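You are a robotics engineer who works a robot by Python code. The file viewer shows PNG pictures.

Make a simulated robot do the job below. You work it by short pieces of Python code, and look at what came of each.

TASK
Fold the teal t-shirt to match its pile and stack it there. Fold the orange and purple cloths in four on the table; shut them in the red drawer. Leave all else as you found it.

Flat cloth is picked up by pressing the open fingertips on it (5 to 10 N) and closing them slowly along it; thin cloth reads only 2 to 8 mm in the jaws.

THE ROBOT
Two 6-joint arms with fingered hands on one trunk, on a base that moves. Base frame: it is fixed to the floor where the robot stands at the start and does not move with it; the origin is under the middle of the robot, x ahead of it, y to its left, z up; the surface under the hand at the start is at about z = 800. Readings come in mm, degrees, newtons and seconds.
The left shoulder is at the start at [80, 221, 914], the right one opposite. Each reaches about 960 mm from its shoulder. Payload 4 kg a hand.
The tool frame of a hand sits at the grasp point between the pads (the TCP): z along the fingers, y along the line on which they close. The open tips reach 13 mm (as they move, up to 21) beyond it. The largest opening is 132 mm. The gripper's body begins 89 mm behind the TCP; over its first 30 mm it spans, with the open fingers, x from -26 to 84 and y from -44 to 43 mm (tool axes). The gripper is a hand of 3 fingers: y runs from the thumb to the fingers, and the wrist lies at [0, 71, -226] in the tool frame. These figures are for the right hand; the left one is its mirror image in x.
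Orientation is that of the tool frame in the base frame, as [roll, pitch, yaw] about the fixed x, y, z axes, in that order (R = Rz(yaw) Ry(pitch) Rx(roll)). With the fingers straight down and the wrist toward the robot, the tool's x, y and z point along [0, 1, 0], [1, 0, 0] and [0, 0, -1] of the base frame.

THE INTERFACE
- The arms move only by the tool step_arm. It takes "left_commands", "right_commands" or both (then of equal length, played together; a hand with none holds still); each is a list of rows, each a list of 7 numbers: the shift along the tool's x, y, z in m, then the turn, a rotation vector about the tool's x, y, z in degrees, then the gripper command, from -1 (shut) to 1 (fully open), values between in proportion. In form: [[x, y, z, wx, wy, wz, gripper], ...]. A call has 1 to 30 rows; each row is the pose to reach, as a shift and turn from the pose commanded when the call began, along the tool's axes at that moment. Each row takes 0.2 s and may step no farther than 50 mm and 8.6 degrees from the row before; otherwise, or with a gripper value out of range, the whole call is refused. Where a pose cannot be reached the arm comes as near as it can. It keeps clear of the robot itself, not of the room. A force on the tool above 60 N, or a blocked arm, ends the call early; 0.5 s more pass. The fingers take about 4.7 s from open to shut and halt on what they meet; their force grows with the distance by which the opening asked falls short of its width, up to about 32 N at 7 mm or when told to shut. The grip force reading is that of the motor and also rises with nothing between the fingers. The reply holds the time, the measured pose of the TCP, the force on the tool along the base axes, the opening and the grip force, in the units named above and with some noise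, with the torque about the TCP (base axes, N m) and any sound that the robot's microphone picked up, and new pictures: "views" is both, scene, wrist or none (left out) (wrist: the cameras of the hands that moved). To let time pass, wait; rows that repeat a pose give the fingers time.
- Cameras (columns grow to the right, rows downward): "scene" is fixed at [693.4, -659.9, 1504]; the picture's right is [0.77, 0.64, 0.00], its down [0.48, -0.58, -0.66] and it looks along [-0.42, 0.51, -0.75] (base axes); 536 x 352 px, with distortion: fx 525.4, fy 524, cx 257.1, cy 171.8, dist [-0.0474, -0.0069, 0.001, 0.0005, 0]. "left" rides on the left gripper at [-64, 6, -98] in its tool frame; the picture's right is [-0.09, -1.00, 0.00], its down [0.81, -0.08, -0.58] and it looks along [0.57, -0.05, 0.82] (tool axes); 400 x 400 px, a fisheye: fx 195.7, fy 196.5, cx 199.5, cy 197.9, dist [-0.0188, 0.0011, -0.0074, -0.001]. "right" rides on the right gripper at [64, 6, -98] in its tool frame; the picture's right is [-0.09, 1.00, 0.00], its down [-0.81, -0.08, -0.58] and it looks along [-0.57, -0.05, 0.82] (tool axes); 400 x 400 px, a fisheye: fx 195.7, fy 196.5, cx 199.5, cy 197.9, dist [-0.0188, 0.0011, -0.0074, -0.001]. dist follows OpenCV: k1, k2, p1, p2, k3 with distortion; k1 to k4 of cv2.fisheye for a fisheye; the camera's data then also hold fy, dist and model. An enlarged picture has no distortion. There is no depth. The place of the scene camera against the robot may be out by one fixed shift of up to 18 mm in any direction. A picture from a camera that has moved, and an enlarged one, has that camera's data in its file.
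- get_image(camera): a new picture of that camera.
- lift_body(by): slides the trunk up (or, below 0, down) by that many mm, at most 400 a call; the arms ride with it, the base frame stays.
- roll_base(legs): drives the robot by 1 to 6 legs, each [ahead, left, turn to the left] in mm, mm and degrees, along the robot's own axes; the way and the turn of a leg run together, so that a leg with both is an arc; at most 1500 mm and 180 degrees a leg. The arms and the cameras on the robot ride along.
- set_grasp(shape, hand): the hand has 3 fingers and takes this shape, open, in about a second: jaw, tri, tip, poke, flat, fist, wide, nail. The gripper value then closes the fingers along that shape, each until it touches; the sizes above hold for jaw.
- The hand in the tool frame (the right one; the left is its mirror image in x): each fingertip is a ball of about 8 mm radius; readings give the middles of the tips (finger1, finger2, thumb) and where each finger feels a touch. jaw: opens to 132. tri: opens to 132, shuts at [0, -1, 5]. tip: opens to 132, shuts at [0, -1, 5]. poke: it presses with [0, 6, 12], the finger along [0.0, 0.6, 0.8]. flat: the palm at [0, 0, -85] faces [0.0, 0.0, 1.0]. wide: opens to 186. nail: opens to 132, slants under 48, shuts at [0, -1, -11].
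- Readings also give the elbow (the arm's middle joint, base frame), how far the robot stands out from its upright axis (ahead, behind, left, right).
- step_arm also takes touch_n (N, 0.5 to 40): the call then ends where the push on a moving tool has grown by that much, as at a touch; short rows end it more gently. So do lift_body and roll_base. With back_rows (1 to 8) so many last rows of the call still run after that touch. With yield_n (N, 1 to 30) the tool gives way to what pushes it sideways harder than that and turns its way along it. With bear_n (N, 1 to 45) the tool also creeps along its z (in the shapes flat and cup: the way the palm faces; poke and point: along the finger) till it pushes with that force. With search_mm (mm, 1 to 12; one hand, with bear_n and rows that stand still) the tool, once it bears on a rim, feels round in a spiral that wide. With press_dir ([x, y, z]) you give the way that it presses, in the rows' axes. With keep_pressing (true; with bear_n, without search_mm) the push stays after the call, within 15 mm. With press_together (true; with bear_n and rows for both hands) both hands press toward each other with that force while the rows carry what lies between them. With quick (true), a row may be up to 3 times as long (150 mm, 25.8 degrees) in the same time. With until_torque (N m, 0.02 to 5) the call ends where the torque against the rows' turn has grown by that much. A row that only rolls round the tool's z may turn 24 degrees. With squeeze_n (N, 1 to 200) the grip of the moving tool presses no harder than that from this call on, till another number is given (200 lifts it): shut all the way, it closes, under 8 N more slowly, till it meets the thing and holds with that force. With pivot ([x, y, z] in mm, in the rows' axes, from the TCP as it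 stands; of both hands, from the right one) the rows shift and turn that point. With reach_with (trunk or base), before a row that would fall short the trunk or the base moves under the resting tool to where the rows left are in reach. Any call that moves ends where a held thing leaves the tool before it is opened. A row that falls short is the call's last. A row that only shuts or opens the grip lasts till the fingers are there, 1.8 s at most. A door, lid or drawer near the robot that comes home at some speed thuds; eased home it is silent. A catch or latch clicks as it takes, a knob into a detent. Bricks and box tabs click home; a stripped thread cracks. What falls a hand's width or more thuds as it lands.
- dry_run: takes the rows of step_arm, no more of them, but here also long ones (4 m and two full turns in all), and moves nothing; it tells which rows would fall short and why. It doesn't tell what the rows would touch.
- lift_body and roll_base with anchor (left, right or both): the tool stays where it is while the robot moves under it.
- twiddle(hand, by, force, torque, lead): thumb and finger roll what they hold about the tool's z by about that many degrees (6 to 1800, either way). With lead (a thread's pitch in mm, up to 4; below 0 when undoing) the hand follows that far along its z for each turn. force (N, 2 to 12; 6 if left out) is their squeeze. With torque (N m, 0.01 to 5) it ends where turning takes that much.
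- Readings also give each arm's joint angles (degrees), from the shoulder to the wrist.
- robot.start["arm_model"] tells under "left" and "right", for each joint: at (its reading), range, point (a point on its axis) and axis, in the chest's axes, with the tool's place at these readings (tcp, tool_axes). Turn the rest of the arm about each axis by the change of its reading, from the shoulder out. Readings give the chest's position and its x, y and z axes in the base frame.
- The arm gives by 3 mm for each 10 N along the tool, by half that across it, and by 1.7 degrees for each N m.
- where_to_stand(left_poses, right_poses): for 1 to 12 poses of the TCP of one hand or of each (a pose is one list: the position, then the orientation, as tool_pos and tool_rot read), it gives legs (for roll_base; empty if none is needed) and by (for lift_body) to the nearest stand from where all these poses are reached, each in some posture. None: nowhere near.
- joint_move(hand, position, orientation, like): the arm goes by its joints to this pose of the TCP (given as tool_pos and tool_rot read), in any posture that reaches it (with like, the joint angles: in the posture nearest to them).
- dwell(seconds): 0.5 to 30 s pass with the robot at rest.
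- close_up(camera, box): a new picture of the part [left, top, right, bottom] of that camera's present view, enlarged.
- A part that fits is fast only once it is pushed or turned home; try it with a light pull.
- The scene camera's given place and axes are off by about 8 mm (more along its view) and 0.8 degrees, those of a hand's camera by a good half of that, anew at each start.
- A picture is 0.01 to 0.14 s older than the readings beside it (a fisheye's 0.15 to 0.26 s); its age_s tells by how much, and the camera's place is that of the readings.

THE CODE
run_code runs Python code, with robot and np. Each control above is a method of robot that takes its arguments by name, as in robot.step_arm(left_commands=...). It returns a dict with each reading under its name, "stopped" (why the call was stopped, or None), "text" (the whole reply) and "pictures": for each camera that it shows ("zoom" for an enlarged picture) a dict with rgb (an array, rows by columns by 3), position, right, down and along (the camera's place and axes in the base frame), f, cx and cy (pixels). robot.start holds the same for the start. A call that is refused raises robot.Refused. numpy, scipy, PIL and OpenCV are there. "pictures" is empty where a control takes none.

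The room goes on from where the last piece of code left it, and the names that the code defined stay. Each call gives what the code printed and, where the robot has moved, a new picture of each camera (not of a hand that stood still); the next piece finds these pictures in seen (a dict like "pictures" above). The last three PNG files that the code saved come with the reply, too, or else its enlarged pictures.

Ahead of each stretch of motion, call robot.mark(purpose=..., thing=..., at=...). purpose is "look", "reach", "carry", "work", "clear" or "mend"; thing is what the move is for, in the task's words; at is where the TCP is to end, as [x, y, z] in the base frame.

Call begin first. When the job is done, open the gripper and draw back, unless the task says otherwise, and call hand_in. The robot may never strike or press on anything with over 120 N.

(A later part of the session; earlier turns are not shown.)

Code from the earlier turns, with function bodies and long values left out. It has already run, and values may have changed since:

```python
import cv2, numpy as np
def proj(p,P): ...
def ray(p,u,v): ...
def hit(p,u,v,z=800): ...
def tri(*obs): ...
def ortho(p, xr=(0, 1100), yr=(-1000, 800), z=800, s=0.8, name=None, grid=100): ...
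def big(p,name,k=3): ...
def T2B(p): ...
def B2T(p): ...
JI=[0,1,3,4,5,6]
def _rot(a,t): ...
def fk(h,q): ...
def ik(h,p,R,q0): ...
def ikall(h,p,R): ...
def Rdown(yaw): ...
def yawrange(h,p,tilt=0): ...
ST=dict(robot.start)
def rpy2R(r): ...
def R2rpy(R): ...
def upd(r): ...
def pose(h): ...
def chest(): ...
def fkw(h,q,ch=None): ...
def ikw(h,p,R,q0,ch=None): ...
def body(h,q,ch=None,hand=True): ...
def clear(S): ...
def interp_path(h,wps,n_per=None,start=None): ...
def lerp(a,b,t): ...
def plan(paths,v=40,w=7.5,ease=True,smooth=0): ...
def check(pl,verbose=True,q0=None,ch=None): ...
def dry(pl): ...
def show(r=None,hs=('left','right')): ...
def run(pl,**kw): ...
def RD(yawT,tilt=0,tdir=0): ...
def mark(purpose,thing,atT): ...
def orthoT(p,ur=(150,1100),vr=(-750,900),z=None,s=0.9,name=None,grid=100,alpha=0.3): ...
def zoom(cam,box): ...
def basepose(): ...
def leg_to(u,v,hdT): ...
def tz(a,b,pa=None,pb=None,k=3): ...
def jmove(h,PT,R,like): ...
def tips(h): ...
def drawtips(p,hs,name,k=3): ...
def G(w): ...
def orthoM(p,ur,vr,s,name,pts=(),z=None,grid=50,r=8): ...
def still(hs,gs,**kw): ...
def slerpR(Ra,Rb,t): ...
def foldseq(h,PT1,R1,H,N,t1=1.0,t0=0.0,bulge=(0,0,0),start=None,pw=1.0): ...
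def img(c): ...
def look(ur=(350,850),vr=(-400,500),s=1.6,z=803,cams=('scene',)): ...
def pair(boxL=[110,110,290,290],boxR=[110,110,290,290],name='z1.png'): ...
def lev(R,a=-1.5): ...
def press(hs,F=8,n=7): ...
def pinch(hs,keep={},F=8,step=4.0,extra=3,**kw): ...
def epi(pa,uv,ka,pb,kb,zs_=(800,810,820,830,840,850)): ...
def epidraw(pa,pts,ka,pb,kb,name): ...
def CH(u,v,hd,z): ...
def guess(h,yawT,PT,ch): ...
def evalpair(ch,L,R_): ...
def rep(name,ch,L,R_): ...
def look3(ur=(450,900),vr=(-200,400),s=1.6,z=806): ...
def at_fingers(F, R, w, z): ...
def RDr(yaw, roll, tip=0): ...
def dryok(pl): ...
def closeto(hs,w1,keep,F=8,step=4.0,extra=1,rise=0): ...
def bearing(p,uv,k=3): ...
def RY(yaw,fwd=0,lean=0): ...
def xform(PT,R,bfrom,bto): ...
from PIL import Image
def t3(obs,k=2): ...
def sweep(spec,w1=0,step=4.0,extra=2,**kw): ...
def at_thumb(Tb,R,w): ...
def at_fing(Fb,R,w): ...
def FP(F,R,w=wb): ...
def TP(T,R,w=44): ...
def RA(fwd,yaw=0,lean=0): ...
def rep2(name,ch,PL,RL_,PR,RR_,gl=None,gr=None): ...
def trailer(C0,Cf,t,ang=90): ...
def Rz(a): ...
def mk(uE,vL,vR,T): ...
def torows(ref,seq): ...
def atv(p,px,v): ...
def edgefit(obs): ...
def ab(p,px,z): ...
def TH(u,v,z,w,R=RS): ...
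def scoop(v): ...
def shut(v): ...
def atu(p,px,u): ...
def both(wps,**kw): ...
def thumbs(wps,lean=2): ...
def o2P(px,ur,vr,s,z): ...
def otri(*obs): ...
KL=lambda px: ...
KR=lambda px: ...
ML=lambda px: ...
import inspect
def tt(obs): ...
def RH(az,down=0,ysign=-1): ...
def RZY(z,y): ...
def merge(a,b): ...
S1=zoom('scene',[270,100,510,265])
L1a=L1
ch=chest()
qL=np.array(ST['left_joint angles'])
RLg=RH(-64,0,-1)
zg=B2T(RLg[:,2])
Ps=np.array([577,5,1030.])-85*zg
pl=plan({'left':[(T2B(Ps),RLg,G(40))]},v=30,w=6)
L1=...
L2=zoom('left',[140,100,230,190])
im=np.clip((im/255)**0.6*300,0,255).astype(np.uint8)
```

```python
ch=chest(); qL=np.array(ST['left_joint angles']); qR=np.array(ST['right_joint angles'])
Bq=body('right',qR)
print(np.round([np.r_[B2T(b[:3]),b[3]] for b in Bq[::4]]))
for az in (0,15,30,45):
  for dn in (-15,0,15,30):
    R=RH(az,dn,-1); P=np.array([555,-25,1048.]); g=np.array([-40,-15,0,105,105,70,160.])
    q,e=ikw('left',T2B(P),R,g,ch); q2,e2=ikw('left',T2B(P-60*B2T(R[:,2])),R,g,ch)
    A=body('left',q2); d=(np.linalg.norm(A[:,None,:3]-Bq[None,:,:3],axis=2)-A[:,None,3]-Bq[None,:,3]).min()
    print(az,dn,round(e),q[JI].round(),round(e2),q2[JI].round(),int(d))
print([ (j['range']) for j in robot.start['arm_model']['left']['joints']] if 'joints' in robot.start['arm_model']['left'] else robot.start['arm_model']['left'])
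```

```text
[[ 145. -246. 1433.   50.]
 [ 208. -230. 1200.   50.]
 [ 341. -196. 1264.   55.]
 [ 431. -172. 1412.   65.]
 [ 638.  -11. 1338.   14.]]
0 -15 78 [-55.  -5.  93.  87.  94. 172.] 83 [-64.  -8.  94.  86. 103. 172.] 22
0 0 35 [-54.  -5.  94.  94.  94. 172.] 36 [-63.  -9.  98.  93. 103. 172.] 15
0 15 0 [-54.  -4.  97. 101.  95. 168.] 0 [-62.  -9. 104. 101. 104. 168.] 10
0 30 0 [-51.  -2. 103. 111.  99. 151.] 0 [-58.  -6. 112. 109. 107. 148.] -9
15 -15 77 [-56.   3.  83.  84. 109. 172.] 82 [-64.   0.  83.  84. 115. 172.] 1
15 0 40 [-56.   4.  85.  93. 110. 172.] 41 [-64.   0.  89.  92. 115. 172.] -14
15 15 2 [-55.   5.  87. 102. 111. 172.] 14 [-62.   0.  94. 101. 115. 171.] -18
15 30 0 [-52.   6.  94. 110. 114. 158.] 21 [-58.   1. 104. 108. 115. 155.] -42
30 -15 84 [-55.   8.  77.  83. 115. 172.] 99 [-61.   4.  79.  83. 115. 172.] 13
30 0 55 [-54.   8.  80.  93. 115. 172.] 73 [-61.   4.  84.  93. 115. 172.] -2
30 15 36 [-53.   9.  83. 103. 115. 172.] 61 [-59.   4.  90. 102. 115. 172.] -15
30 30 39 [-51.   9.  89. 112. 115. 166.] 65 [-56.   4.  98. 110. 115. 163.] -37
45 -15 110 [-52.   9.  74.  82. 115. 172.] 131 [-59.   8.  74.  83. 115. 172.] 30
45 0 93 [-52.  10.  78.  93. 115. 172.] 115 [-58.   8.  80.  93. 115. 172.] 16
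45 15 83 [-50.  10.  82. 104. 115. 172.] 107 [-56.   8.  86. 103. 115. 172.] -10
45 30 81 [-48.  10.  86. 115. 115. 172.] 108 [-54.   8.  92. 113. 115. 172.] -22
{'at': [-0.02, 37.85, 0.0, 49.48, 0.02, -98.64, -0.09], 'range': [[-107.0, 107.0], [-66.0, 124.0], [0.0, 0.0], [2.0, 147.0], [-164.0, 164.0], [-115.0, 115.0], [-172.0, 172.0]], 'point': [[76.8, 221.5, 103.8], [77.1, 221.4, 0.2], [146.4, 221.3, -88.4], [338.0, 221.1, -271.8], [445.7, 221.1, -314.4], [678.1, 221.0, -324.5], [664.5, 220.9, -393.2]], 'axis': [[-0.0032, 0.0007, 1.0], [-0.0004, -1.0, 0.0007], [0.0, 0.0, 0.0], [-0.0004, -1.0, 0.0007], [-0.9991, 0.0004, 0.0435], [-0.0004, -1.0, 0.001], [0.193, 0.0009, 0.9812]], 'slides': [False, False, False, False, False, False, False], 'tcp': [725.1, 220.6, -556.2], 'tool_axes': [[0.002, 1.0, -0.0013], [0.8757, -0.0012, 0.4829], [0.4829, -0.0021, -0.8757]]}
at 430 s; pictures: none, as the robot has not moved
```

```python
def yaz(R): y=B2T(R[:,1]); return round(np.degrees(np.arctan2(y[1],y[0])))%360
for P in ([610,-60,1260],[640,-100,1250]):
  for az in (70,50,30,10,-10):
    s=''
    for dn in (0,20,40,55):
      R=RH(az,dn,1); best=None
      for g in ([-15,10,0,130,60,-40,165],[-15,0,0,120,110,30,150],[-15,0,0,120,140,50,120]):
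        q,e=ikw('right',T2B(P),R,np.array(g,float),ch)
        if best is None or e<best[1]-0.5: best=(q,e)
      s+=f' | {dn}: {round(best[1])} {best[0][JI].round().astype(int)}'
    print(az,s)
```

```text
70  | 0: 67 [ -4  -6 110 103 -22 172] | 20: 77 [-20  -3 135 164  55  84] | 40: 60 [-22  13 134 164  85  62] | 55: 37 [-22  22 128 164  99  49]
50  | 0: 9 [-15 -10 128 164  28 104] | 20: 15 [-18  -2 135 164  59  88] | 40: 5 [-19  11 134 164  86  71] | 55: 0 [-22  21 129 159 101  61]
30  | 0: 0 [-29 -10 129 121  47 139] | 20: 0 [-29  -1 135 138  69 107] | 40: 0 [-29  12 133 141  94  86] | 55: 0 [-29  22 127 138 108  74]
10  | 0: 0 [-42  -3 122  99  74 150] | 20: 0 [-40   5 128 113  88 122] | 40: 0 [-37  16 126 120 105  99] | 55: 5 [-35  25 121 121 115  86]
-10  | 0: 0 [-48   7 110  87  97 153] | 20: 0 [-46  14 116  97 106 130] | 40: 9 [-42  22 116 105 115 110] | 55: 44 [-38  24 116 110 115 100]
70  | 0: 66 [  3  -1 104 104 -30 172] | 20: 93 [-16  -2 131 164  51  83] | 40: 75 [-17  13 130 164  83  60] | 55: 50 [-17  23 125 164  96  47]
50  | 0: 24 [-10  -9 124 164  25 105] | 20: 30 [-13  -1 132 164  55  87] | 40: 19 [-15  12 131 164  83  70] | 55: 1 [-15  21 126 164  97  59]
30  | 0: 0 [-19  -9 126 129  39 134] | 20: 0 [-20  -1 132 146  64 103] | 40: 0 [-21  12 131 147  89  84] | 55: 0 [-22  22 125 144 103  72]
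10  | 0: 0 [-33  -4 121 103  66 150] | 20: 0 [-32   4 127 119  81 121] | 40: 0 [-30  15 125 125 100  98] | 55: 0 [-28  25 119 126 112  85]
-10  | 0: 0 [-41   6 110  90  91 154] | 20: 0 [-39  12 116 102 100 130] | 40: 0 [-35  22 115 109 113 109] | 55: 28 [-32  25 113 114 115  99]
at 430 s; pictures: none, as the robot has not moved
```

```python
def RHr(az,dn,ys,roll):  # roll>0: fingers side lower
    R=RH(az,dn,ys); z=B2T(R[:,2]); y=B2T(R[:,1]); d=np.array([0,0,-1.]); d-=z*(d@z); d/=np.linalg.norm(d)
    return RZY(z,y*np.cos(np.radians(roll))+d*np.sin(np.radians(roll)))
for az in (-5,5,12):
  for dn in (-25,-12,0):
   for roll in (20,35):
    R=RHr(az,dn,-1,roll); P=np.array([556,-22,1050.]); g=np.array([-40,-15,0,105,105,70,160.])
    q,e=ikw('left',T2B(P),R,g,ch); q2,e2=ikw('left',T2B(P-40*B2T(R[:,2])),R,g,ch)
    A=body('left',q2); d=(np.linalg.norm(A[:,None,:3]-Bq[None,:,:3],axis=2)-A[:,None,3]-Bq[None,:,3]).min()
    print(az,dn,roll,round(e),q[JI].round(),round(e2),q2[JI].round(),int(d),clear(body('left',q2,hand=False))['table'])
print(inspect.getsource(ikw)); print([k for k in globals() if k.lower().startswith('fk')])
```

```text
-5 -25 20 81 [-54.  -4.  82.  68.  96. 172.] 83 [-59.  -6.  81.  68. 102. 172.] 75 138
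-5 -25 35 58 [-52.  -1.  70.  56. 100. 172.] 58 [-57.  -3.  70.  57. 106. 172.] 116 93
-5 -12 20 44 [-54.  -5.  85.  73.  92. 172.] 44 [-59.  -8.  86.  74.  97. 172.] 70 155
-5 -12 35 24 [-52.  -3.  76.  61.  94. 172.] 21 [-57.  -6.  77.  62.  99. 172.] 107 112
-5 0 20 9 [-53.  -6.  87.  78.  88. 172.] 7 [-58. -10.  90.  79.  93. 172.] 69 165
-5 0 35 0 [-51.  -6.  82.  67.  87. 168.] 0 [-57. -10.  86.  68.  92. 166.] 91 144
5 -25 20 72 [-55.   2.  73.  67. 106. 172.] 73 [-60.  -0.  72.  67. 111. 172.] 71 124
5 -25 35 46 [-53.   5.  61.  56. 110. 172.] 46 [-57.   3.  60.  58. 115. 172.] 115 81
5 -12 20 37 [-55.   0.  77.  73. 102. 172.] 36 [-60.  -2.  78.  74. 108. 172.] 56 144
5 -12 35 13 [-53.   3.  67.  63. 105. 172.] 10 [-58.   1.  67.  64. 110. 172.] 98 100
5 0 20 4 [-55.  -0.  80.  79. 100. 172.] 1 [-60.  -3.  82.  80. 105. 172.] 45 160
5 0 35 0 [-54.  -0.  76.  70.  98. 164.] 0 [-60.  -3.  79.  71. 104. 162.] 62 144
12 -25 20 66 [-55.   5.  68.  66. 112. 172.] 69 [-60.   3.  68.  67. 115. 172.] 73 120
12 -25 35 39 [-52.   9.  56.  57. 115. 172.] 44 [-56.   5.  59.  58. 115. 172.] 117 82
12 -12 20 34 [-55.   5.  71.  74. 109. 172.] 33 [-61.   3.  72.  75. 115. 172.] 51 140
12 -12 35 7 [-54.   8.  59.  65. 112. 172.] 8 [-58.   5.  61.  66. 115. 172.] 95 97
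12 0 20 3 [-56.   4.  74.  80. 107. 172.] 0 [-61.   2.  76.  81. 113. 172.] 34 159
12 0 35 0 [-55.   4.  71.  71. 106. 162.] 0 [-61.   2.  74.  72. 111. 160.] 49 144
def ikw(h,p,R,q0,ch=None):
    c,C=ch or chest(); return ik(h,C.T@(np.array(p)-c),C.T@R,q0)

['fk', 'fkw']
at 430 s; pictures: none, as the robot has not moved
```

```python
def curve3(pa,A,ka,pb,Bc,kb):
    Bc=np.array(Bc,float); t=np.linspace(0,len(Bc)-1,200); Bi=np.stack([np.interp(t,np.arange(len(Bc)),Bc[:,i]) for i in (0,1)],1)
    for a in A:
        best=min((tt([(pa,a,ka),(pb,b,kb)])+(b,) for b in Bi),key=lambda x:x[1].max()); print(a,best[0],best[1],best[2].round())
curve3(L1,[(362,298),(372,220),(392,140),(450,5)],3,S1,[(358,305),(385,385),(430,470),(500,550),(578,645),(610,720),(678,805),(710,900),(748,988)],3)
print()
curve3(L1,[(362,298),(372,220),(392,140),(450,5)],3,L1a,[(393,860),(395,800),(410,720),(450,630),(510,520),(570,430),(690,320),(822,188)],3)
print()
curve3(L1,[(310,400),(310,470)],3,L1a,[(343,822),(348,880),(352,950),(362,1000),(372,1190)],3)
```

```text
(362, 298) [ 569.  -71. 1041.] [0.1 0.1] [411. 433.]
(372, 220) [ 568.  -63. 1023.] [0.1 0.1] [436. 477.]
(392, 140) [ 569.  -53. 1007.] [0.1 0.1] [470. 516.]
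(450, 5) [573. -40. 984.] [0.2 0.2] [526. 582.]

(362, 298) [ 559.  -41. 1031.] [0.1 0.1] [395. 814.]
(372, 220) [ 560.  -40. 1018.] [0.2 0.2] [403. 756.]
(392, 140) [ 563.  -39. 1004.] [0.1 0.1] [420. 697.]
(450, 5) [571. -36. 984.] [0.1 0.1] [462. 608.]

(310, 400) [ 548.  -40. 1049.] [0.1 0.1] [348. 887.]
(310, 470) [ 550.  -46. 1066.] [0.1 0.1] [352. 948.]
at 430 s; pictures: none, as the robot has not moved
```

```python
n=np.array([-0.83,0.56,0]); e2=np.array([0.54,0.8,-0.27]); Pc=np.array([563,-14,1046.])
res=[]
for az in range(-90,11,15):
  for up in (25,35,45,55):
    for roll in list(range(-80,-19,10))+list(range(40,121,15)):
      R=RHr(az,-up,-1,roll); y=B2T(R[:,1]); z=B2T(R[:,2]); x=B2T(R[:,0])
      if abs(y@n)<0.55: continue
      best=None
      for g in ([0,-15,0,80,150,-50,150],[0,-10,0,70,140,-60,60],[-20,0,0,70,20,60,150]):
        q,e=ikw('left',T2B(Pc),R,np.array(g,float),ch)
        if best is None or e<best[1]-0.5: best=(q,e)
      if best[1]<2: res.append((round(y@n,2),round(abs(x@n),2),az,up,roll,best[0][JI].round().astype(int),clear(body('left',best[0],hand=False))['table']))
for r_ in sorted(res,key=lambda a:-abs(a[0])): print(r_)
```

```text
(np.float64(0.92), np.float64(0.09), -90, 45, -20, array([ -4,  15,  34, 138, -76, 168]), 38)
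(np.float64(0.9), np.float64(0.11), -75, 55, -50, array([ -8,  13,  35, -40,  73,   8]), 27)
(np.float64(0.9), np.float64(0.05), -75, 55, -40, array([-10,  13,  34, -32,  73,  -4]), 22)
(np.float64(0.89), np.float64(0.23), -90, 45, -40, array([ -2,  14,  39, -58,  74,  11]), 53)
(np.float64(0.88), np.float64(0.21), -75, 55, -30, array([-11,  15,  30, 157, -75, 164]), 16)
(np.float64(0.86), np.float64(0.26), -75, 55, -60, array([ -6,  14,  35, -48,  74,  19]), 31)
(np.float64(0.86), np.float64(0.01), -60, 55, -60, array([-12,   6,  46, -31,  62,   8]), 31)
(np.float64(0.85), np.float64(0.14), -60, 55, -50, array([-14,   6,  45, -21,  62,  -5]), 27)
(np.float64(0.84), np.float64(0.38), -90, 45, -50, array([ -1,  15,  40, -65,  76,  22]), 59)
(np.float64(0.84), np.float64(0.13), -75, 45, -30, array([ -7,   5,  51, 145, -61, 170]), 46)
(np.float64(0.84), np.float64(0.16), -60, 55, -70, array([-10,   7,  46, -40,  64,  20]), 34)
(np.float64(0.83), np.float64(0.16), -75, 45, -50, array([ -4,   5,  54, -54,  61,  17]), 59)
(np.float64(0.83), np.float64(0.36), -75, 55, -20, array([-13,  17,  24, 164, -81, 153]), 10)
(np.float64(0.83), np.float64(0.05), -45, 55, -80, array([-15,   2,  52, -27,  56,  17]), 36)
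(np.float64(0.82), np.float64(0.1), -45, 55, -70, array([-17,   2,  52, -17,  54,   2]), 34)
(np.float64(0.81), np.float64(0.41), -75, 55, -70, array([ -5,  15,  33, -55,  78,  28]), 34)
(np.float64(0.8), np.float64(0.28), -75, 45, -20, array([ -9,   6,  47, 154, -64, 157]), 38)
(np.float64(0.8), np.float64(0.3), -60, 55, -80, array([ -8,   8,  45, -48,  68,  32]), 36)
(np.float64(0.79), np.float64(0.3), -75, 45, -60, array([ -3,   6,  54, -62,  64,  29]), 64)
(np.float64(0.79), np.float64(0.24), -45, 55, -60, array([-20,   2,  51,  -7,  55, -12]), 31)
(np.float64(0.79), np.float64(0.21), -30, 55, -80, array([-24,   0,  54,   1,  51,  -7]), 36)
(np.float64(0.78), np.float64(0.43), -90, 35, -50, array([  2,   9,  55, -78,  71,  30]), 95)
(np.float64(0.77), np.float64(0.18), -75, 35, -20, array([ -5,   0,  62, 141, -52, 162]), 71)
(np.float64(0.77), np.float64(0.06), -60, 45, -60, array([ -9,  -1,  62, -45,  49,  18]), 64)
(np.float64(0.76), np.float64(0.52), -90, 45, -60, array([  0,  17,  39, -72,  80,  31]), 64)
(np.float64(0.75), np.float64(0.19), -60, 45, -70, array([ -7,  -1,  62, -54,  52,  32]), 68)
(np.float64(0.75), np.float64(0.21), -60, 45, -40, array([-13,  -1,  60, 158, -49, 165]), 53)
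(np.float64(0.74), np.float64(0.35), -30, 55, -70, array([-27,   1,  53,  12,  53, -22]), 34)
(np.float64(0.73), np.float64(0.08), -75, 25, -20, array([ -3,  -4,  73, 125, -44, 171]), 107)
(np.float64(0.73), np.float64(0.43), -75, 45, -70, array([ -2,   7,  53, -68,  69,  40]), 68)
(np.float64(0.72), np.float64(0.54), -75, 55, -80, array([ -4,  18,  30, -61,  82,  36]), 36)
(np.float64(0.72), np.float64(0.07), -45, 45, -80, array([-13,  -5,  68, -41,  41,  28]), 70)
(np.float64(0.72), np.float64(0.06), -45, 45, -70, array([-15,  -6,  68, -28,  38,  10]), 68)
(np.float64(0.71), np.float64(0.46), -15, 55, -80, array([-33,   2,  53,  29,  56, -30]), 36)
(np.float64(0.7), np.float64(0.35), -75, 35, -60, array([  0,   1,  67, -77,  58,  40]), 101)
(np.float64(0.7), np.float64(0.32), -60, 45, -80, array([ -5,   0,  62, -62,  57,  44]), 70)
(np.float64(0.69), np.float64(0.56), -90, 35, -60, array([  2,  11,  55, -84,  75,  41]), 101)
(np.float64(0.68), np.float64(0.19), -30, 45, -80, array([-24,  -8,  70,   0,  33,  -7]), 70)
(np.float64(0.66), np.float64(0.64), -90, 45, -70, array([  0,  19,  36, -77,  84,  39]), 68)
(np.float64(0.64), np.float64(0.55), -75, 45, -80, array([ -1,   9,  51, -74,  74,  49]), 70)
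(np.float64(0.64), np.float64(0.24), -60, 35, -70, array([ -4,  -6,  75, -73,  45,  47]), 106)
(np.float64(0.64), np.float64(0.23), -60, 35, -30, array([-11,  -6,  71, 157, -38, 155]), 80)
(np.float64(0.63), np.float64(0.47), -75, 35, -70, array([  1,   2,  66, -83,  64,  51]), 106)
(np.float64(0.6), np.float64(0.01), -45, 35, -70, array([-14, -11,  80, -48,  26,  28]), 106)
(np.float64(0.6), np.float64(0.44), -15, 45, -80, array([-35,  -6,  68,  42,  42, -43]), 70)
(np.float64(0.59), np.float64(0.67), -90, 35, -70, array([  3,  12,  53, -89,  79,  49]), 106)
(np.float64(0.59), np.float64(0.09), -45, 35, -80, array([-11, -11,  80, -63,  31,  48]), 108)
(np.float64(0.58), np.float64(0.34), -60, 35, -80, array([ -3,  -5,  74, -79,  52,  59]), 108)
(np.float64(0.57), np.float64(0.11), -60, 25, -30, array([ -9, -11,  82, 139, -27, 166]), 117)
(np.float64(0.55), np.float64(0.17), -30, 35, -80, array([-23, -13,  82,  -1,  16,  -8]), 108)
at 430 s; pictures: none, as the robot has not moved
```

```python
RLg=RHr(-80,-45,-1,-22); zg=B2T(RLg[:,2]); Pg=np.array([563,-19,1047.])-4*zg; print(np.round(B2T(RLg.T*100)))
Ppre=Pg-25*zg+[0,0,-33]
pl=plan({'left':[(T2B([535,50,1000]),slerpR(pose('left')[1],RLg,0.55),G(34)),(T2B(Ppre+[-4,6,-4]),RLg,G(28)),(T2B(Ppre),RLg,G(28))]},v=25,w=6.5,smooth=1); check(pl)
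if dryok(pl):
    mark('reach','orange cloth',Pg); r=run(pl); show(r,['left'])
    L1b=L1; L1=zoom('left',[120,120,290,290]); big(L1,'a.png',3); big(img('scene'),'s.png',2)
```

```text
[[ 26.  71.  66.]
 [-96.  10.  26.]
 [ 12. -70.  71.]]
left rows 10 ikerr 9.6 jump 17 clear {'table': -2, 'wallL': 504, 'wallR': 668, 'wallB': 471} 
   qmin [ -4. -15.  12. 106. -83. 154.] qmax [ 14.  22.  92. 146. -41. 162.] end [ -4.  22.  12. 146. -82. 154.]
left hand would fall short: row 9, 10 (row 9: the arm is stretched; short by 6.0 mm and 3.0 degrees; the last pose is in reach with the trunk moved by -100.0 mm; with reach_with the robot looks for a place from which the rows are in reach)
left fingertips at the last pose, as now bent (base frame): [[485.0, -215.0, 996.0], [497.0, -201.0, 1012.0], [540.0, -234.0, 988.0]]
at 430 s; pictures: scene
```

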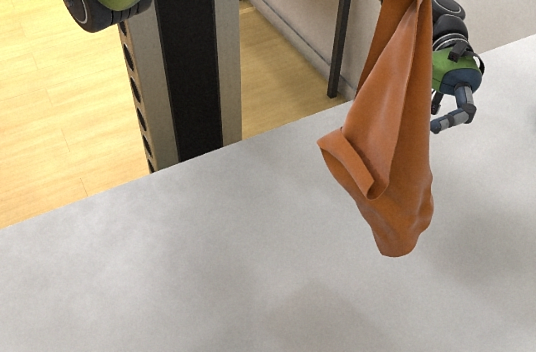

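```python
dC=np.array([0,0,62.])
Pg2=Pg+dC; Ppre=Pg2-25*zg+[0,0,-33]; pR=B2T(pose('right')[0])
pl=plan({'left':[(T2B([535,55,1035]),slerpR(pose('left')[1],RLg,0.55),G(34)),(T2B(Ppre+[-4,8,-4]),RLg,G(28)),(T2B(Ppre),RLg,G(28))],
         'right':[(T2B(pR+0.8*dC),None,None),(T2B(pR+dC),None,None),(None,None,None)]},v=25,w=6.5,smooth=1); check(pl)
if dryok(pl):
    mark('reach','orange cloth',Pg2); r=run(pl); show(r)
    L1b=L1; L1=zoom('left',[120,120,290,290]); big(L1,'a.png',3); big(img('scene'),'s.png',2)
```

```text
left rows 10 ikerr 0.0 jump 7 clear {'table': 45, 'wallL': 503, 'wallR': 666, 'wallB': 465} 
   qmin [ -4. -16.  50. 106. -66. 163.] qmax [ 14.   6.  93. 143. -41. 168.] end [ -4.   6.  50. 143. -65. 168.]
right rows 10 ikerr 0.0 jump 2 clear {'table': 277, 'wallL': 870, 'wallR': 368, 'wallB': 456} 
   qmin [-14.  11. 138.  24. -79. 164.] qmax [-14.  20. 140.  26. -69. 169.] end [-14.  20. 140.  24. -79. 169.]
   arm-arm 218
left T [ 559.8    0.9 1055.1] yaw 174 z [ 12. -70.  71.] F [-5.   4.7  1.5] w 27.1 gf 0.1 q [ -4.   5.  51. 143. -65. 168.]
right T [ 595.2  -49.7 1351.8] yaw -138 z [ 55.  39. -74.] F [3.2 0.3 1.2] w 0.0 gf 32.1 q [-15.  20. 140.  24. -80. 169.]
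t 433.0 chestT [  48.9  -31.2 1504.9] base [26.7, -48.2, -23.2]
at 433 s; pictures: scene, right, left, a.png, s.png
```

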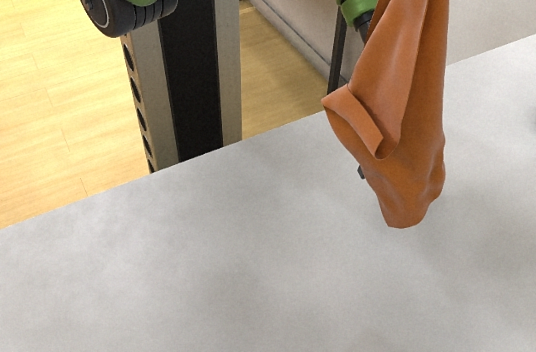

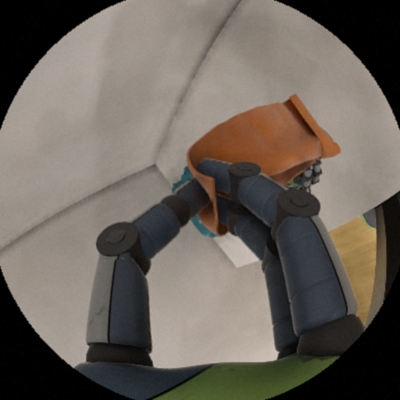

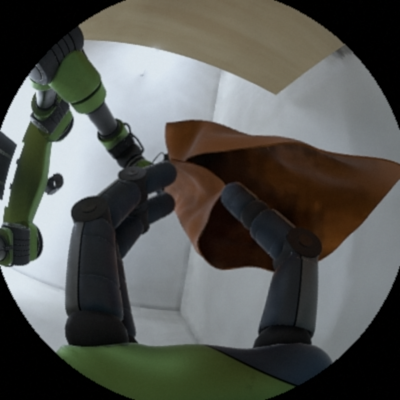

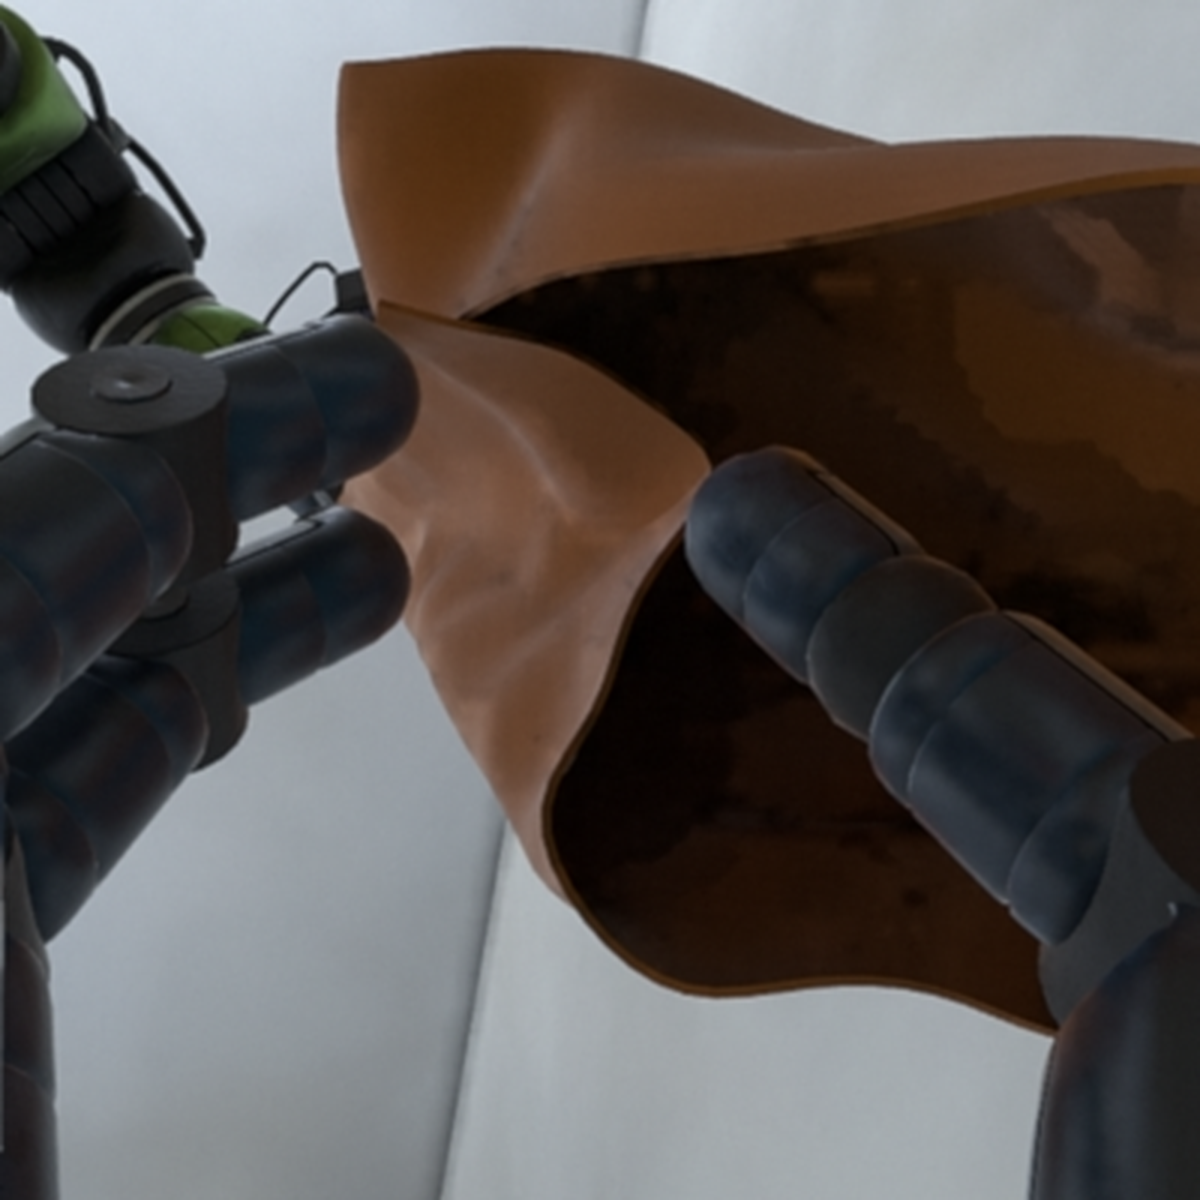

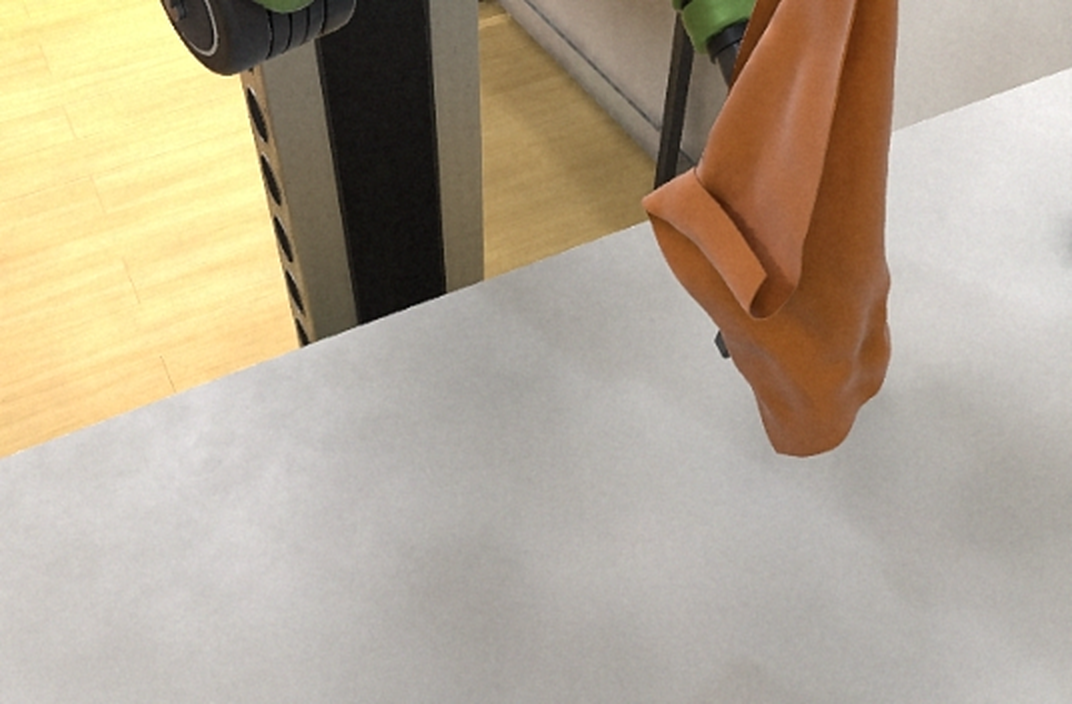

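```python
def atz(p,px,z):
    o=B2T(np.array(p['position'])); d=B2T(ray(p,*px)*1e4); return (o+d*(z-o[2])/d[2]).round()
print('C',atz(L1,(380/3,303/3),1096),'K',atz(L1,(710/3,465/3),1081),'mid',atz(L1,(570/3,352/3),1089),'wall',atz(L1,(470/3,318/3),1090),atz(L1,(700/3,256/3),1045))
print(np.round([B2T(t) for t in tips('left')]), Pg2)
R=pose('left')[1]; print(np.round([Pg2+B2T(R@np.array(t)) for t in ST['left_fingertips']]))
```

```text
C [ 544.  -28. 1096.] K [ 588.  -14. 1081.] mid [ 569.  -26. 1089.] wall [ 555.  -27. 1090.] [ 567.  -23. 1045.]
[[ 537.   -9. 1057.]
 [ 542.    7. 1073.]
 [ 583.   -4. 1052.]] [ 562.5  -16.2 1106.2]
[[ 539.  -27. 1108.]
 [ 544.  -10. 1124.]
 [ 586.  -21. 1103.]]
at 433 s; pictures: none, as the robot has not moved
```

```python
def shifted(p,d):
    q=dict(p); q['position']=np.array(p['position'])+T2B(d); return q
Lb=shifted(L1b,[0,0,62.])
print('C',tt([(Lb,(298,330),3),(L1,(380,303),3)]))
print('K',tt([(Lb,(575,297),3),(L1,(710,465),3)]))
curve3(L1,[(470,322),(570,352),(650,408),(630,600),(550,800),(700,995)],3,Lb,[(298,330),(360,305),(450,293),(575,297),(600,340),(680,338),(780,310),(850,245),(905,203),(1000,182),(1080,155)],3)
print()
curve3(L1,[(470,318),(560,275),(700,256),(900,222)],3,Lb,[(355,380),(362,298),(372,220),(392,140),(450,5)],3)
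```

```text
C (array([ 543.,  -28., 1094.]), array([0.3, 0.3]))
K (array([ 590.,  -15., 1087.]), array([0.6, 0.6]))
(470, 322) [ 555.  -27. 1090.] [0.2 0.2] [365. 304.]
(570, 352) [ 568.  -26. 1089.] [0.2 0.2] [442. 294.]
(650, 408) [ 581.  -21. 1088.] [0.2 0.2] [520. 295.]
(630, 600) [ 581.    5. 1084.] [0. 0.] [589. 321.]
(550, 800) [ 572.   31. 1078.] [0.1 0.1] [626. 339.]
(700, 995) [ 588.   48. 1065.] [0. 0.] [817. 275.]

(470, 318) [ 554.  -26. 1086.] [0. 0.] [364. 283.]
(560, 275) [ 559.  -25. 1064.] [0. 0.] [393. 138.]
(700, 256) [ 567.  -23. 1045.] [0.1 0.1] [450.   5.]
(900, 222) [ 578.  -33. 1043.] [7.8 7.8] [450.   5.]
at 433 s; pictures: none, as the robot has not moved
```

```python
n=np.array([-0.12,0.99,0]); Pc=np.array([568,-24,1106.]); qL=np.array(ST['left_joint angles'])
res=[]
for az in range(-140,-79,10):
  for up in (25,35,45,55):
    for roll in range(-60,1,10):
      R=RHr(az,-up,-1,roll); y=B2T(R[:,1]); x=B2T(R[:,0])
      if y@n<0.55: continue
      q,e=ikw('left',T2B(Pc),R,qL,ch); q2,e2=ikw('left',T2B(Pc+[0,0,-40]),R,qL,ch)
      if max(e,e2)<2: res.append((round(float(y@n),2),round(float(x@n),2),az,up,roll,q[JI].round().astype(int).tolist(),q2[JI].round().astype(int).tolist(),clear(body('left',q2,hand=False))['table']))
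for r_ in sorted(res,key=lambda a:-abs(a[0])): print(r_)
```

```text
(0.6, 0.34, -120, 25, 0, [0, 23, 45, 112, -86, 172], [0, 36, 14, 113, -93, 154], 105)
at 433 s; pictures: none, as the robot has not moved
```

```python
n=np.array([-0.5,0.87,0]); Pc=np.array([580,-20,1104.])
for az in (-95,-102,-110):
  for up in (20,28,36):
    for roll in (-25,-15,-5):
      R=RHr(az,-up,-1,roll); y=B2T(R[:,1]); x=B2T(R[:,0])
      q,e=ikw('left',T2B(Pc),R,qL,ch); q2,e2=ikw('left',T2B(Pc+[-4,4,-36]),R,qL,ch)
      if max(e,e2)<4: print(round(float(y@n),2),round(float(x@n),2),az,up,roll,round(e),round(e2),q[JI].round().astype(int).tolist(),q2[JI].round().astype(int).tolist(),clear(body('left',q2,hand=False))['table'])
```

```text
0.61 0.33 -95 28 -5 0 0 [0, 7, 66, 122, -62, 171] [0, 10, 56, 124, -67, 165] 102
0.61 0.43 -95 36 -5 0 0 [-3, 9, 58, 132, -66, 167] [-2, 13, 46, 134, -72, 161] 75
0.71 0.38 -102 36 -5 0 0 [-2, 14, 52, 127, -72, 171] [-1, 19, 37, 129, -79, 163] 75
0.8 0.31 -110 36 -5 1 0 [-1, 21, 42, 124, -81, 172] [-1, 33, 12, 124, -91, 158] 75
at 433 s; pictures: none, as the robot has not moved
```

```python
RLg=RHr(-101,-36,-1,-7); zg=B2T(RLg[:,2]); Pg=np.array([578,-19,1105.])-4*zg
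pl=plan({'left':[(T2B(Pg+[0,5,-38]),slerpR(pose('left')[1],RLg,0.85),G(26)),(T2B(Pg),RLg,G(24))]},v=14,w=5,smooth=1); check(pl)
if dryok(pl):
    mark('reach','orange cloth',Pg); r=run(pl); show(r,['left'])
    L1c=L1; L1=zoom('left',[120,120,290,290]); big(L1,'a.png',3); R1=zoom('right',[250,110,370,230]); big(R1,'b.png',2)
```

```text
left rows 8 ikerr 1.8 jump 4 clear {'table': 51, 'wallL': 566, 'wallR': 666, 'wallB': 411} 
   qmin [ -4.   7.  41. 127. -75. 166.] qmax [ -1.  16.  53. 141. -67. 172.] end [ -1.  13.  53. 127. -72. 172.]
left T [ 579.1  -15.9 1101.7] yaw 165 z [-16. -79.  59.] F [-5.4  4.6  0. ] w 23.8 gf 0.2 q [ -1.  13.  54. 126. -72. 172.]
t 435.5 chestT [  49.4  -31.3 1504.9] base [26.7, -48.2, -23.2]
at 436 s; pictures: scene, left, a.png, b.png
```

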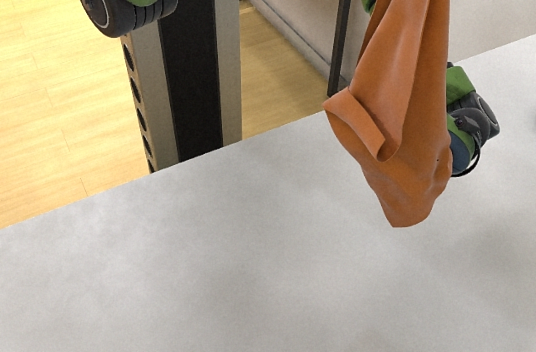

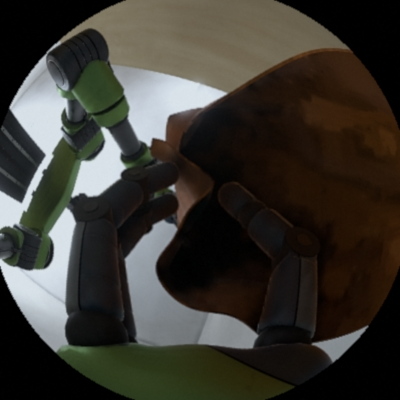

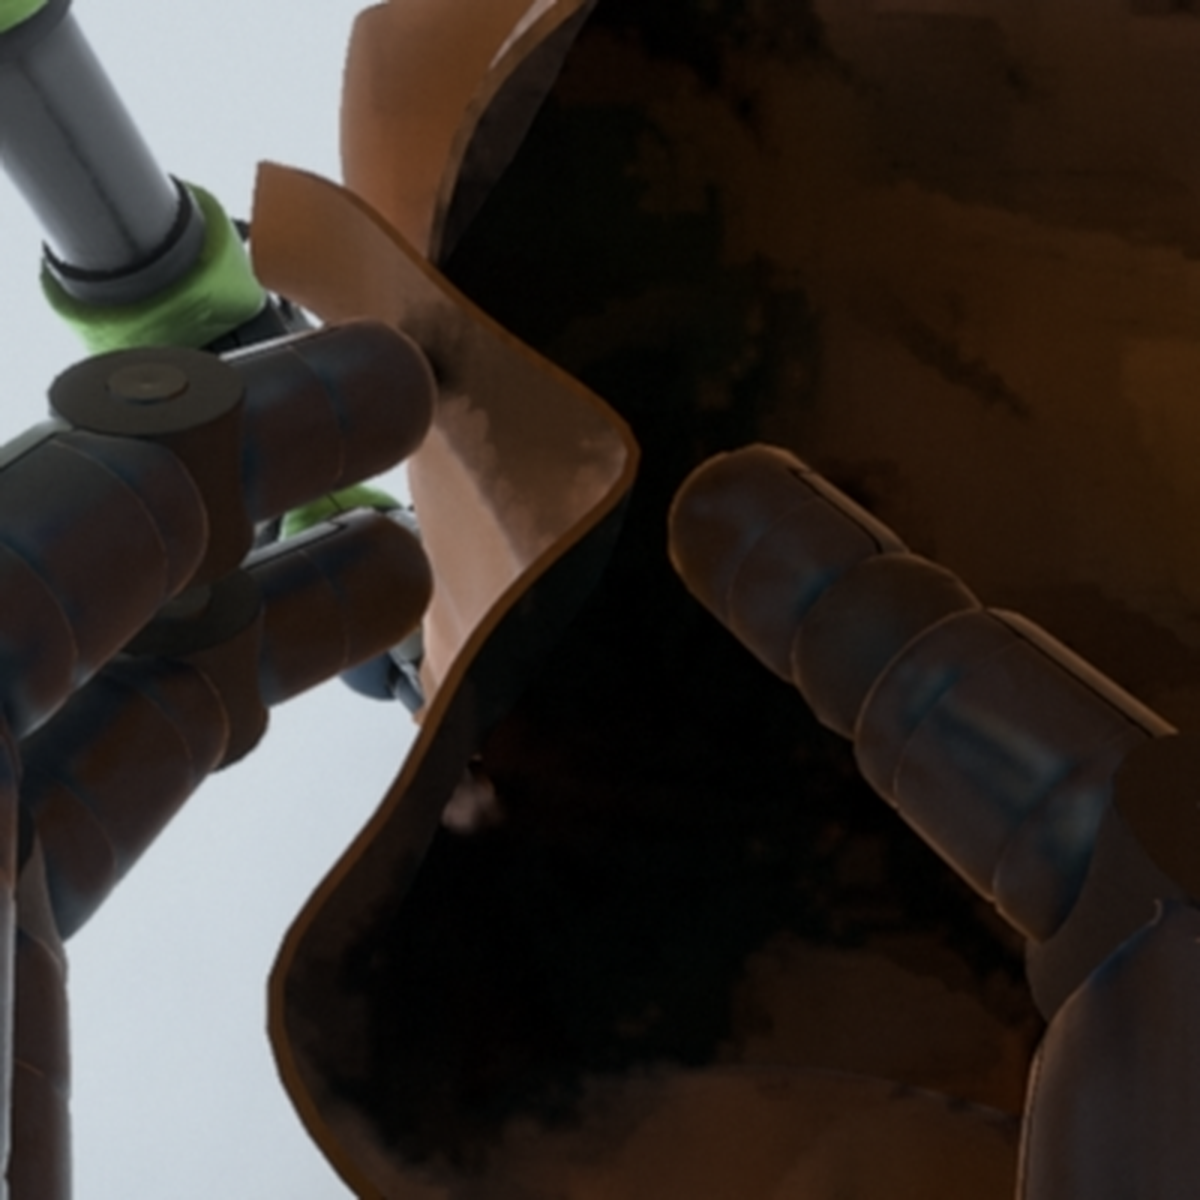

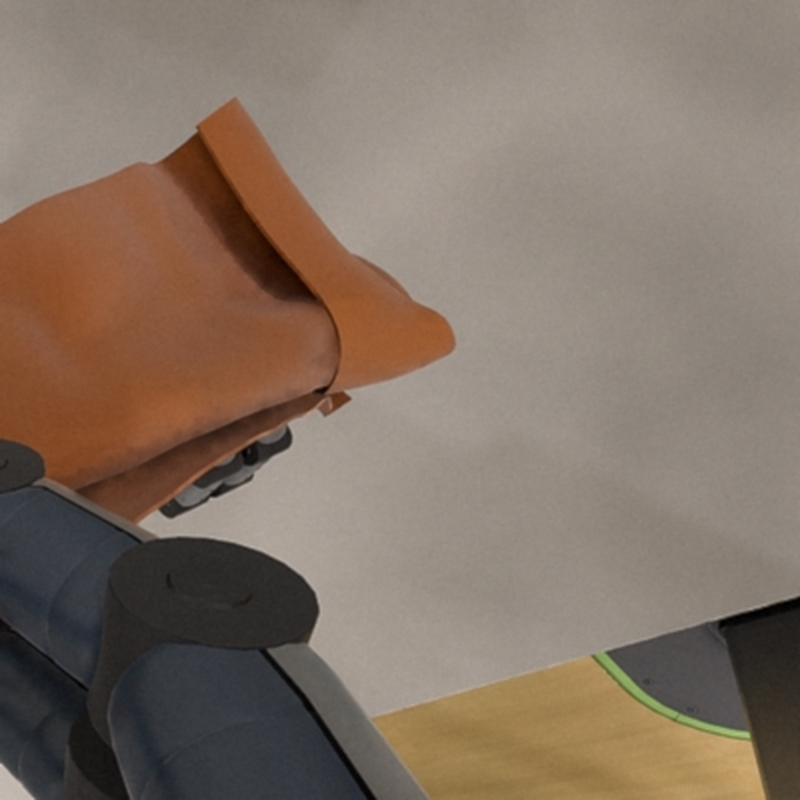

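```python
mark('work','orange cloth',Pg)
r=still(['left'],[-1,-1]); show(r,['left'])
L1=zoom('left',[120,120,290,290]); im=np.clip((L1['rgb']/255.)**0.6*280,0,255).astype(np.uint8); Image.fromarray(im).resize((900,900),Image.LANCZOS).save('a.png')
```

```text
left T [ 579.2  -16.  1101.7] yaw 165 z [-16. -79.  59.] F [-5.5  5.2  0.4] w 0.0 gf 32.0 q [ -1.  13.  54. 126. -72. 172.]
t 437.9 chestT [  49.4  -31.3 1504.9] base [26.7, -48.2, -23.2]
at 439 s; pictures: scene, left, a.png
```

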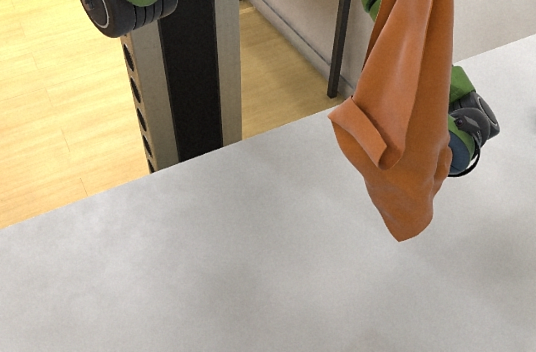

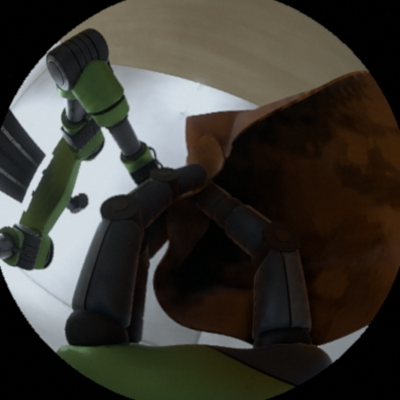

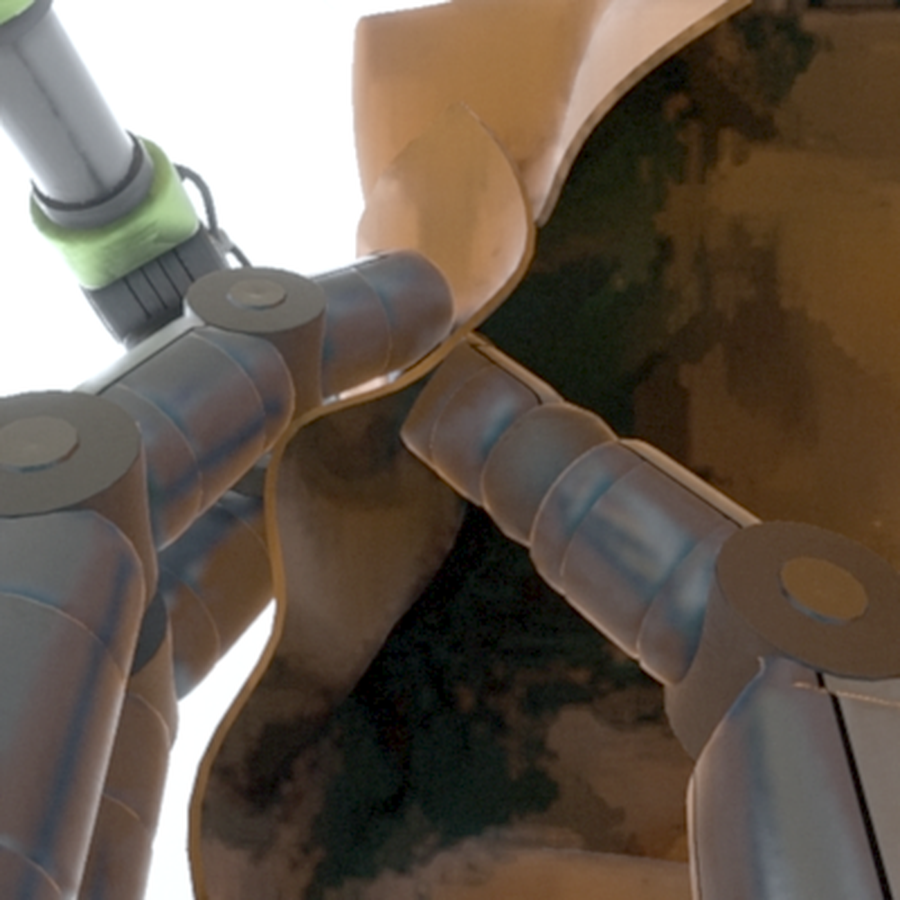

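```python
pL=B2T(pose('left')[0]); pR=B2T(pose('right')[0]); RL0=pose('left')[1]; RR0=pose('right')[1]
RL1=RHr(-75,5,-1,0); RR1=RD(-148,32,60)
wl=[];wr=[]
for t in (0.25,0.5,0.75,1):
    c=(pL+pR)/2*(1-t)+np.array([650,-10,1135.])*t; d0=(pR-pL)/np.linalg.norm(pR-pL); d1=np.array([0,-0.99,0.135]); d=d0*(1-t)+d1*t; d/=np.linalg.norm(d); L=[248,248,250,253][int(t*4)-1]
    wl.append((T2B(c-d*L/2),slerpR(RL0,RL1,t),None)); wr.append((T2B(c+d*L/2),slerpR(RR0,RR1,t),None))
pl=plan({'left':wl,'right':wr},v=24,w=6,smooth=1); check(pl); print(dryok(pl))
```

```text
left rows 11 ikerr 30.3 jump 4 clear {'table': 113, 'wallL': 441, 'wallR': 685, 'wallB': 389} 
   qmin [  1.   6.  54.  94. -71. 172.] qmax [ 17.  13.  85. 124. -53. 172.] end [ 17.   6.  85.  94. -53. 172.]
right rows 11 ikerr 0.0 jump 3 clear {'table': 277, 'wallL': 878, 'wallR': 331, 'wallB': 378} 
   qmin [-13.  11. 114.  26. -79. 158.] qmax [  2.  19. 139.  44. -69. 168.] end [  2.  11. 114.  44. -69. 158.]
   arm-arm 184
left hand would fall short: row 2, 3, 4, 5, 6, 7, 8, 9, 10, 11 (row 2: joint 6 at its end (1 is at the shoulder); short by 18.0 mm and 6.0 degrees; another posture of the arm reaches the last pose; with reach_with the robot looks for a place from which the rows are in reach)
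left fingertips at the last pose, as now bent (base frame): [[639.0, -153.0, 1106.0], [641.0, -154.0, 1130.0], [648.0, -152.0, 1119.0]]
right fingertips at the last pose, as now bent (base frame): [[547.0, -390.0, 1144.0], [543.0, -367.0, 1149.0], [550.0, -378.0, 1152.0]]
False
at 439 s; pictures: scene
```

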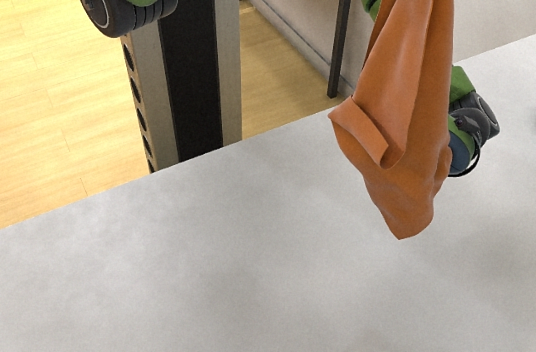

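```python
RL1=RHr(-68,0,-1,10)
wl=[];wr=[]
for t in (0.25,0.5,0.75,1):
    c=(pL+pR)/2*(1-t)+np.array([650,-25,1125.])*t; d0=(pR-pL)/np.linalg.norm(pR-pL); d1=np.array([0,-0.99,0.135]); d=d0*(1-t)+d1*t; d/=np.linalg.norm(d); L=[248,248,250,253][int(t*4)-1]
    wl.append((T2B(c-d*L/2),slerpR(RL0,RL1,t**0.7),None)); wr.append((T2B(c+d*L/2),slerpR(RR0,RR1,t),None))
pl=plan({'left':wl,'right':wr},v=24,w=6,smooth=1); check(pl)
if dryok(pl):
    mark('work','orange cloth',B2T(wl[-1][0])); r=run(pl); show(r)
    big(img('scene'),'s.png',2); big(img('right'),'r.png',2); big(img('left'),'l.png',2)
```

```text
left rows 13 ikerr 0.0 jump 5 clear {'table': 114, 'wallL': 472, 'wallR': 680, 'wallB': 406} 
   qmin [ -0.   1.  55.  99. -70. 166.] qmax [ 14.  12.  90. 125. -43. 172.] end [ 14.   1.  90.  99. -43. 166.]
right rows 13 ikerr 0.0 jump 3 clear {'table': 276, 'wallL': 875, 'wallR': 316, 'wallB': 378} 
   qmin [-13.  10. 113.  25. -79. 156.] qmax [  4.  19. 140.  46. -69. 168.] end [  4.  10. 113.  46. -69. 156.]
   arm-arm 182
left T [ 649.5  100.6 1108.8] yaw -158 z [ 37. -93.  -1.] F [-4.9  3.   1.8] w 0.0 gf 32.1 q [ 14.   1.  90.  98. -43. 167.]
right T [ 649.8 -151.4 1142.3] yaw -152 z [ 27.  46. -85.] F [1.9 0.7 1. ] w 0.0 gf 31.8 q [  4.  10. 114.  45. -69. 156.]
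t 442.1 chestT [  49.   -31.3 1504.9] base [26.7, -48.2, -23.2]
at 445 s; pictures: scene, right, left, s.png, r.png, l.png
```

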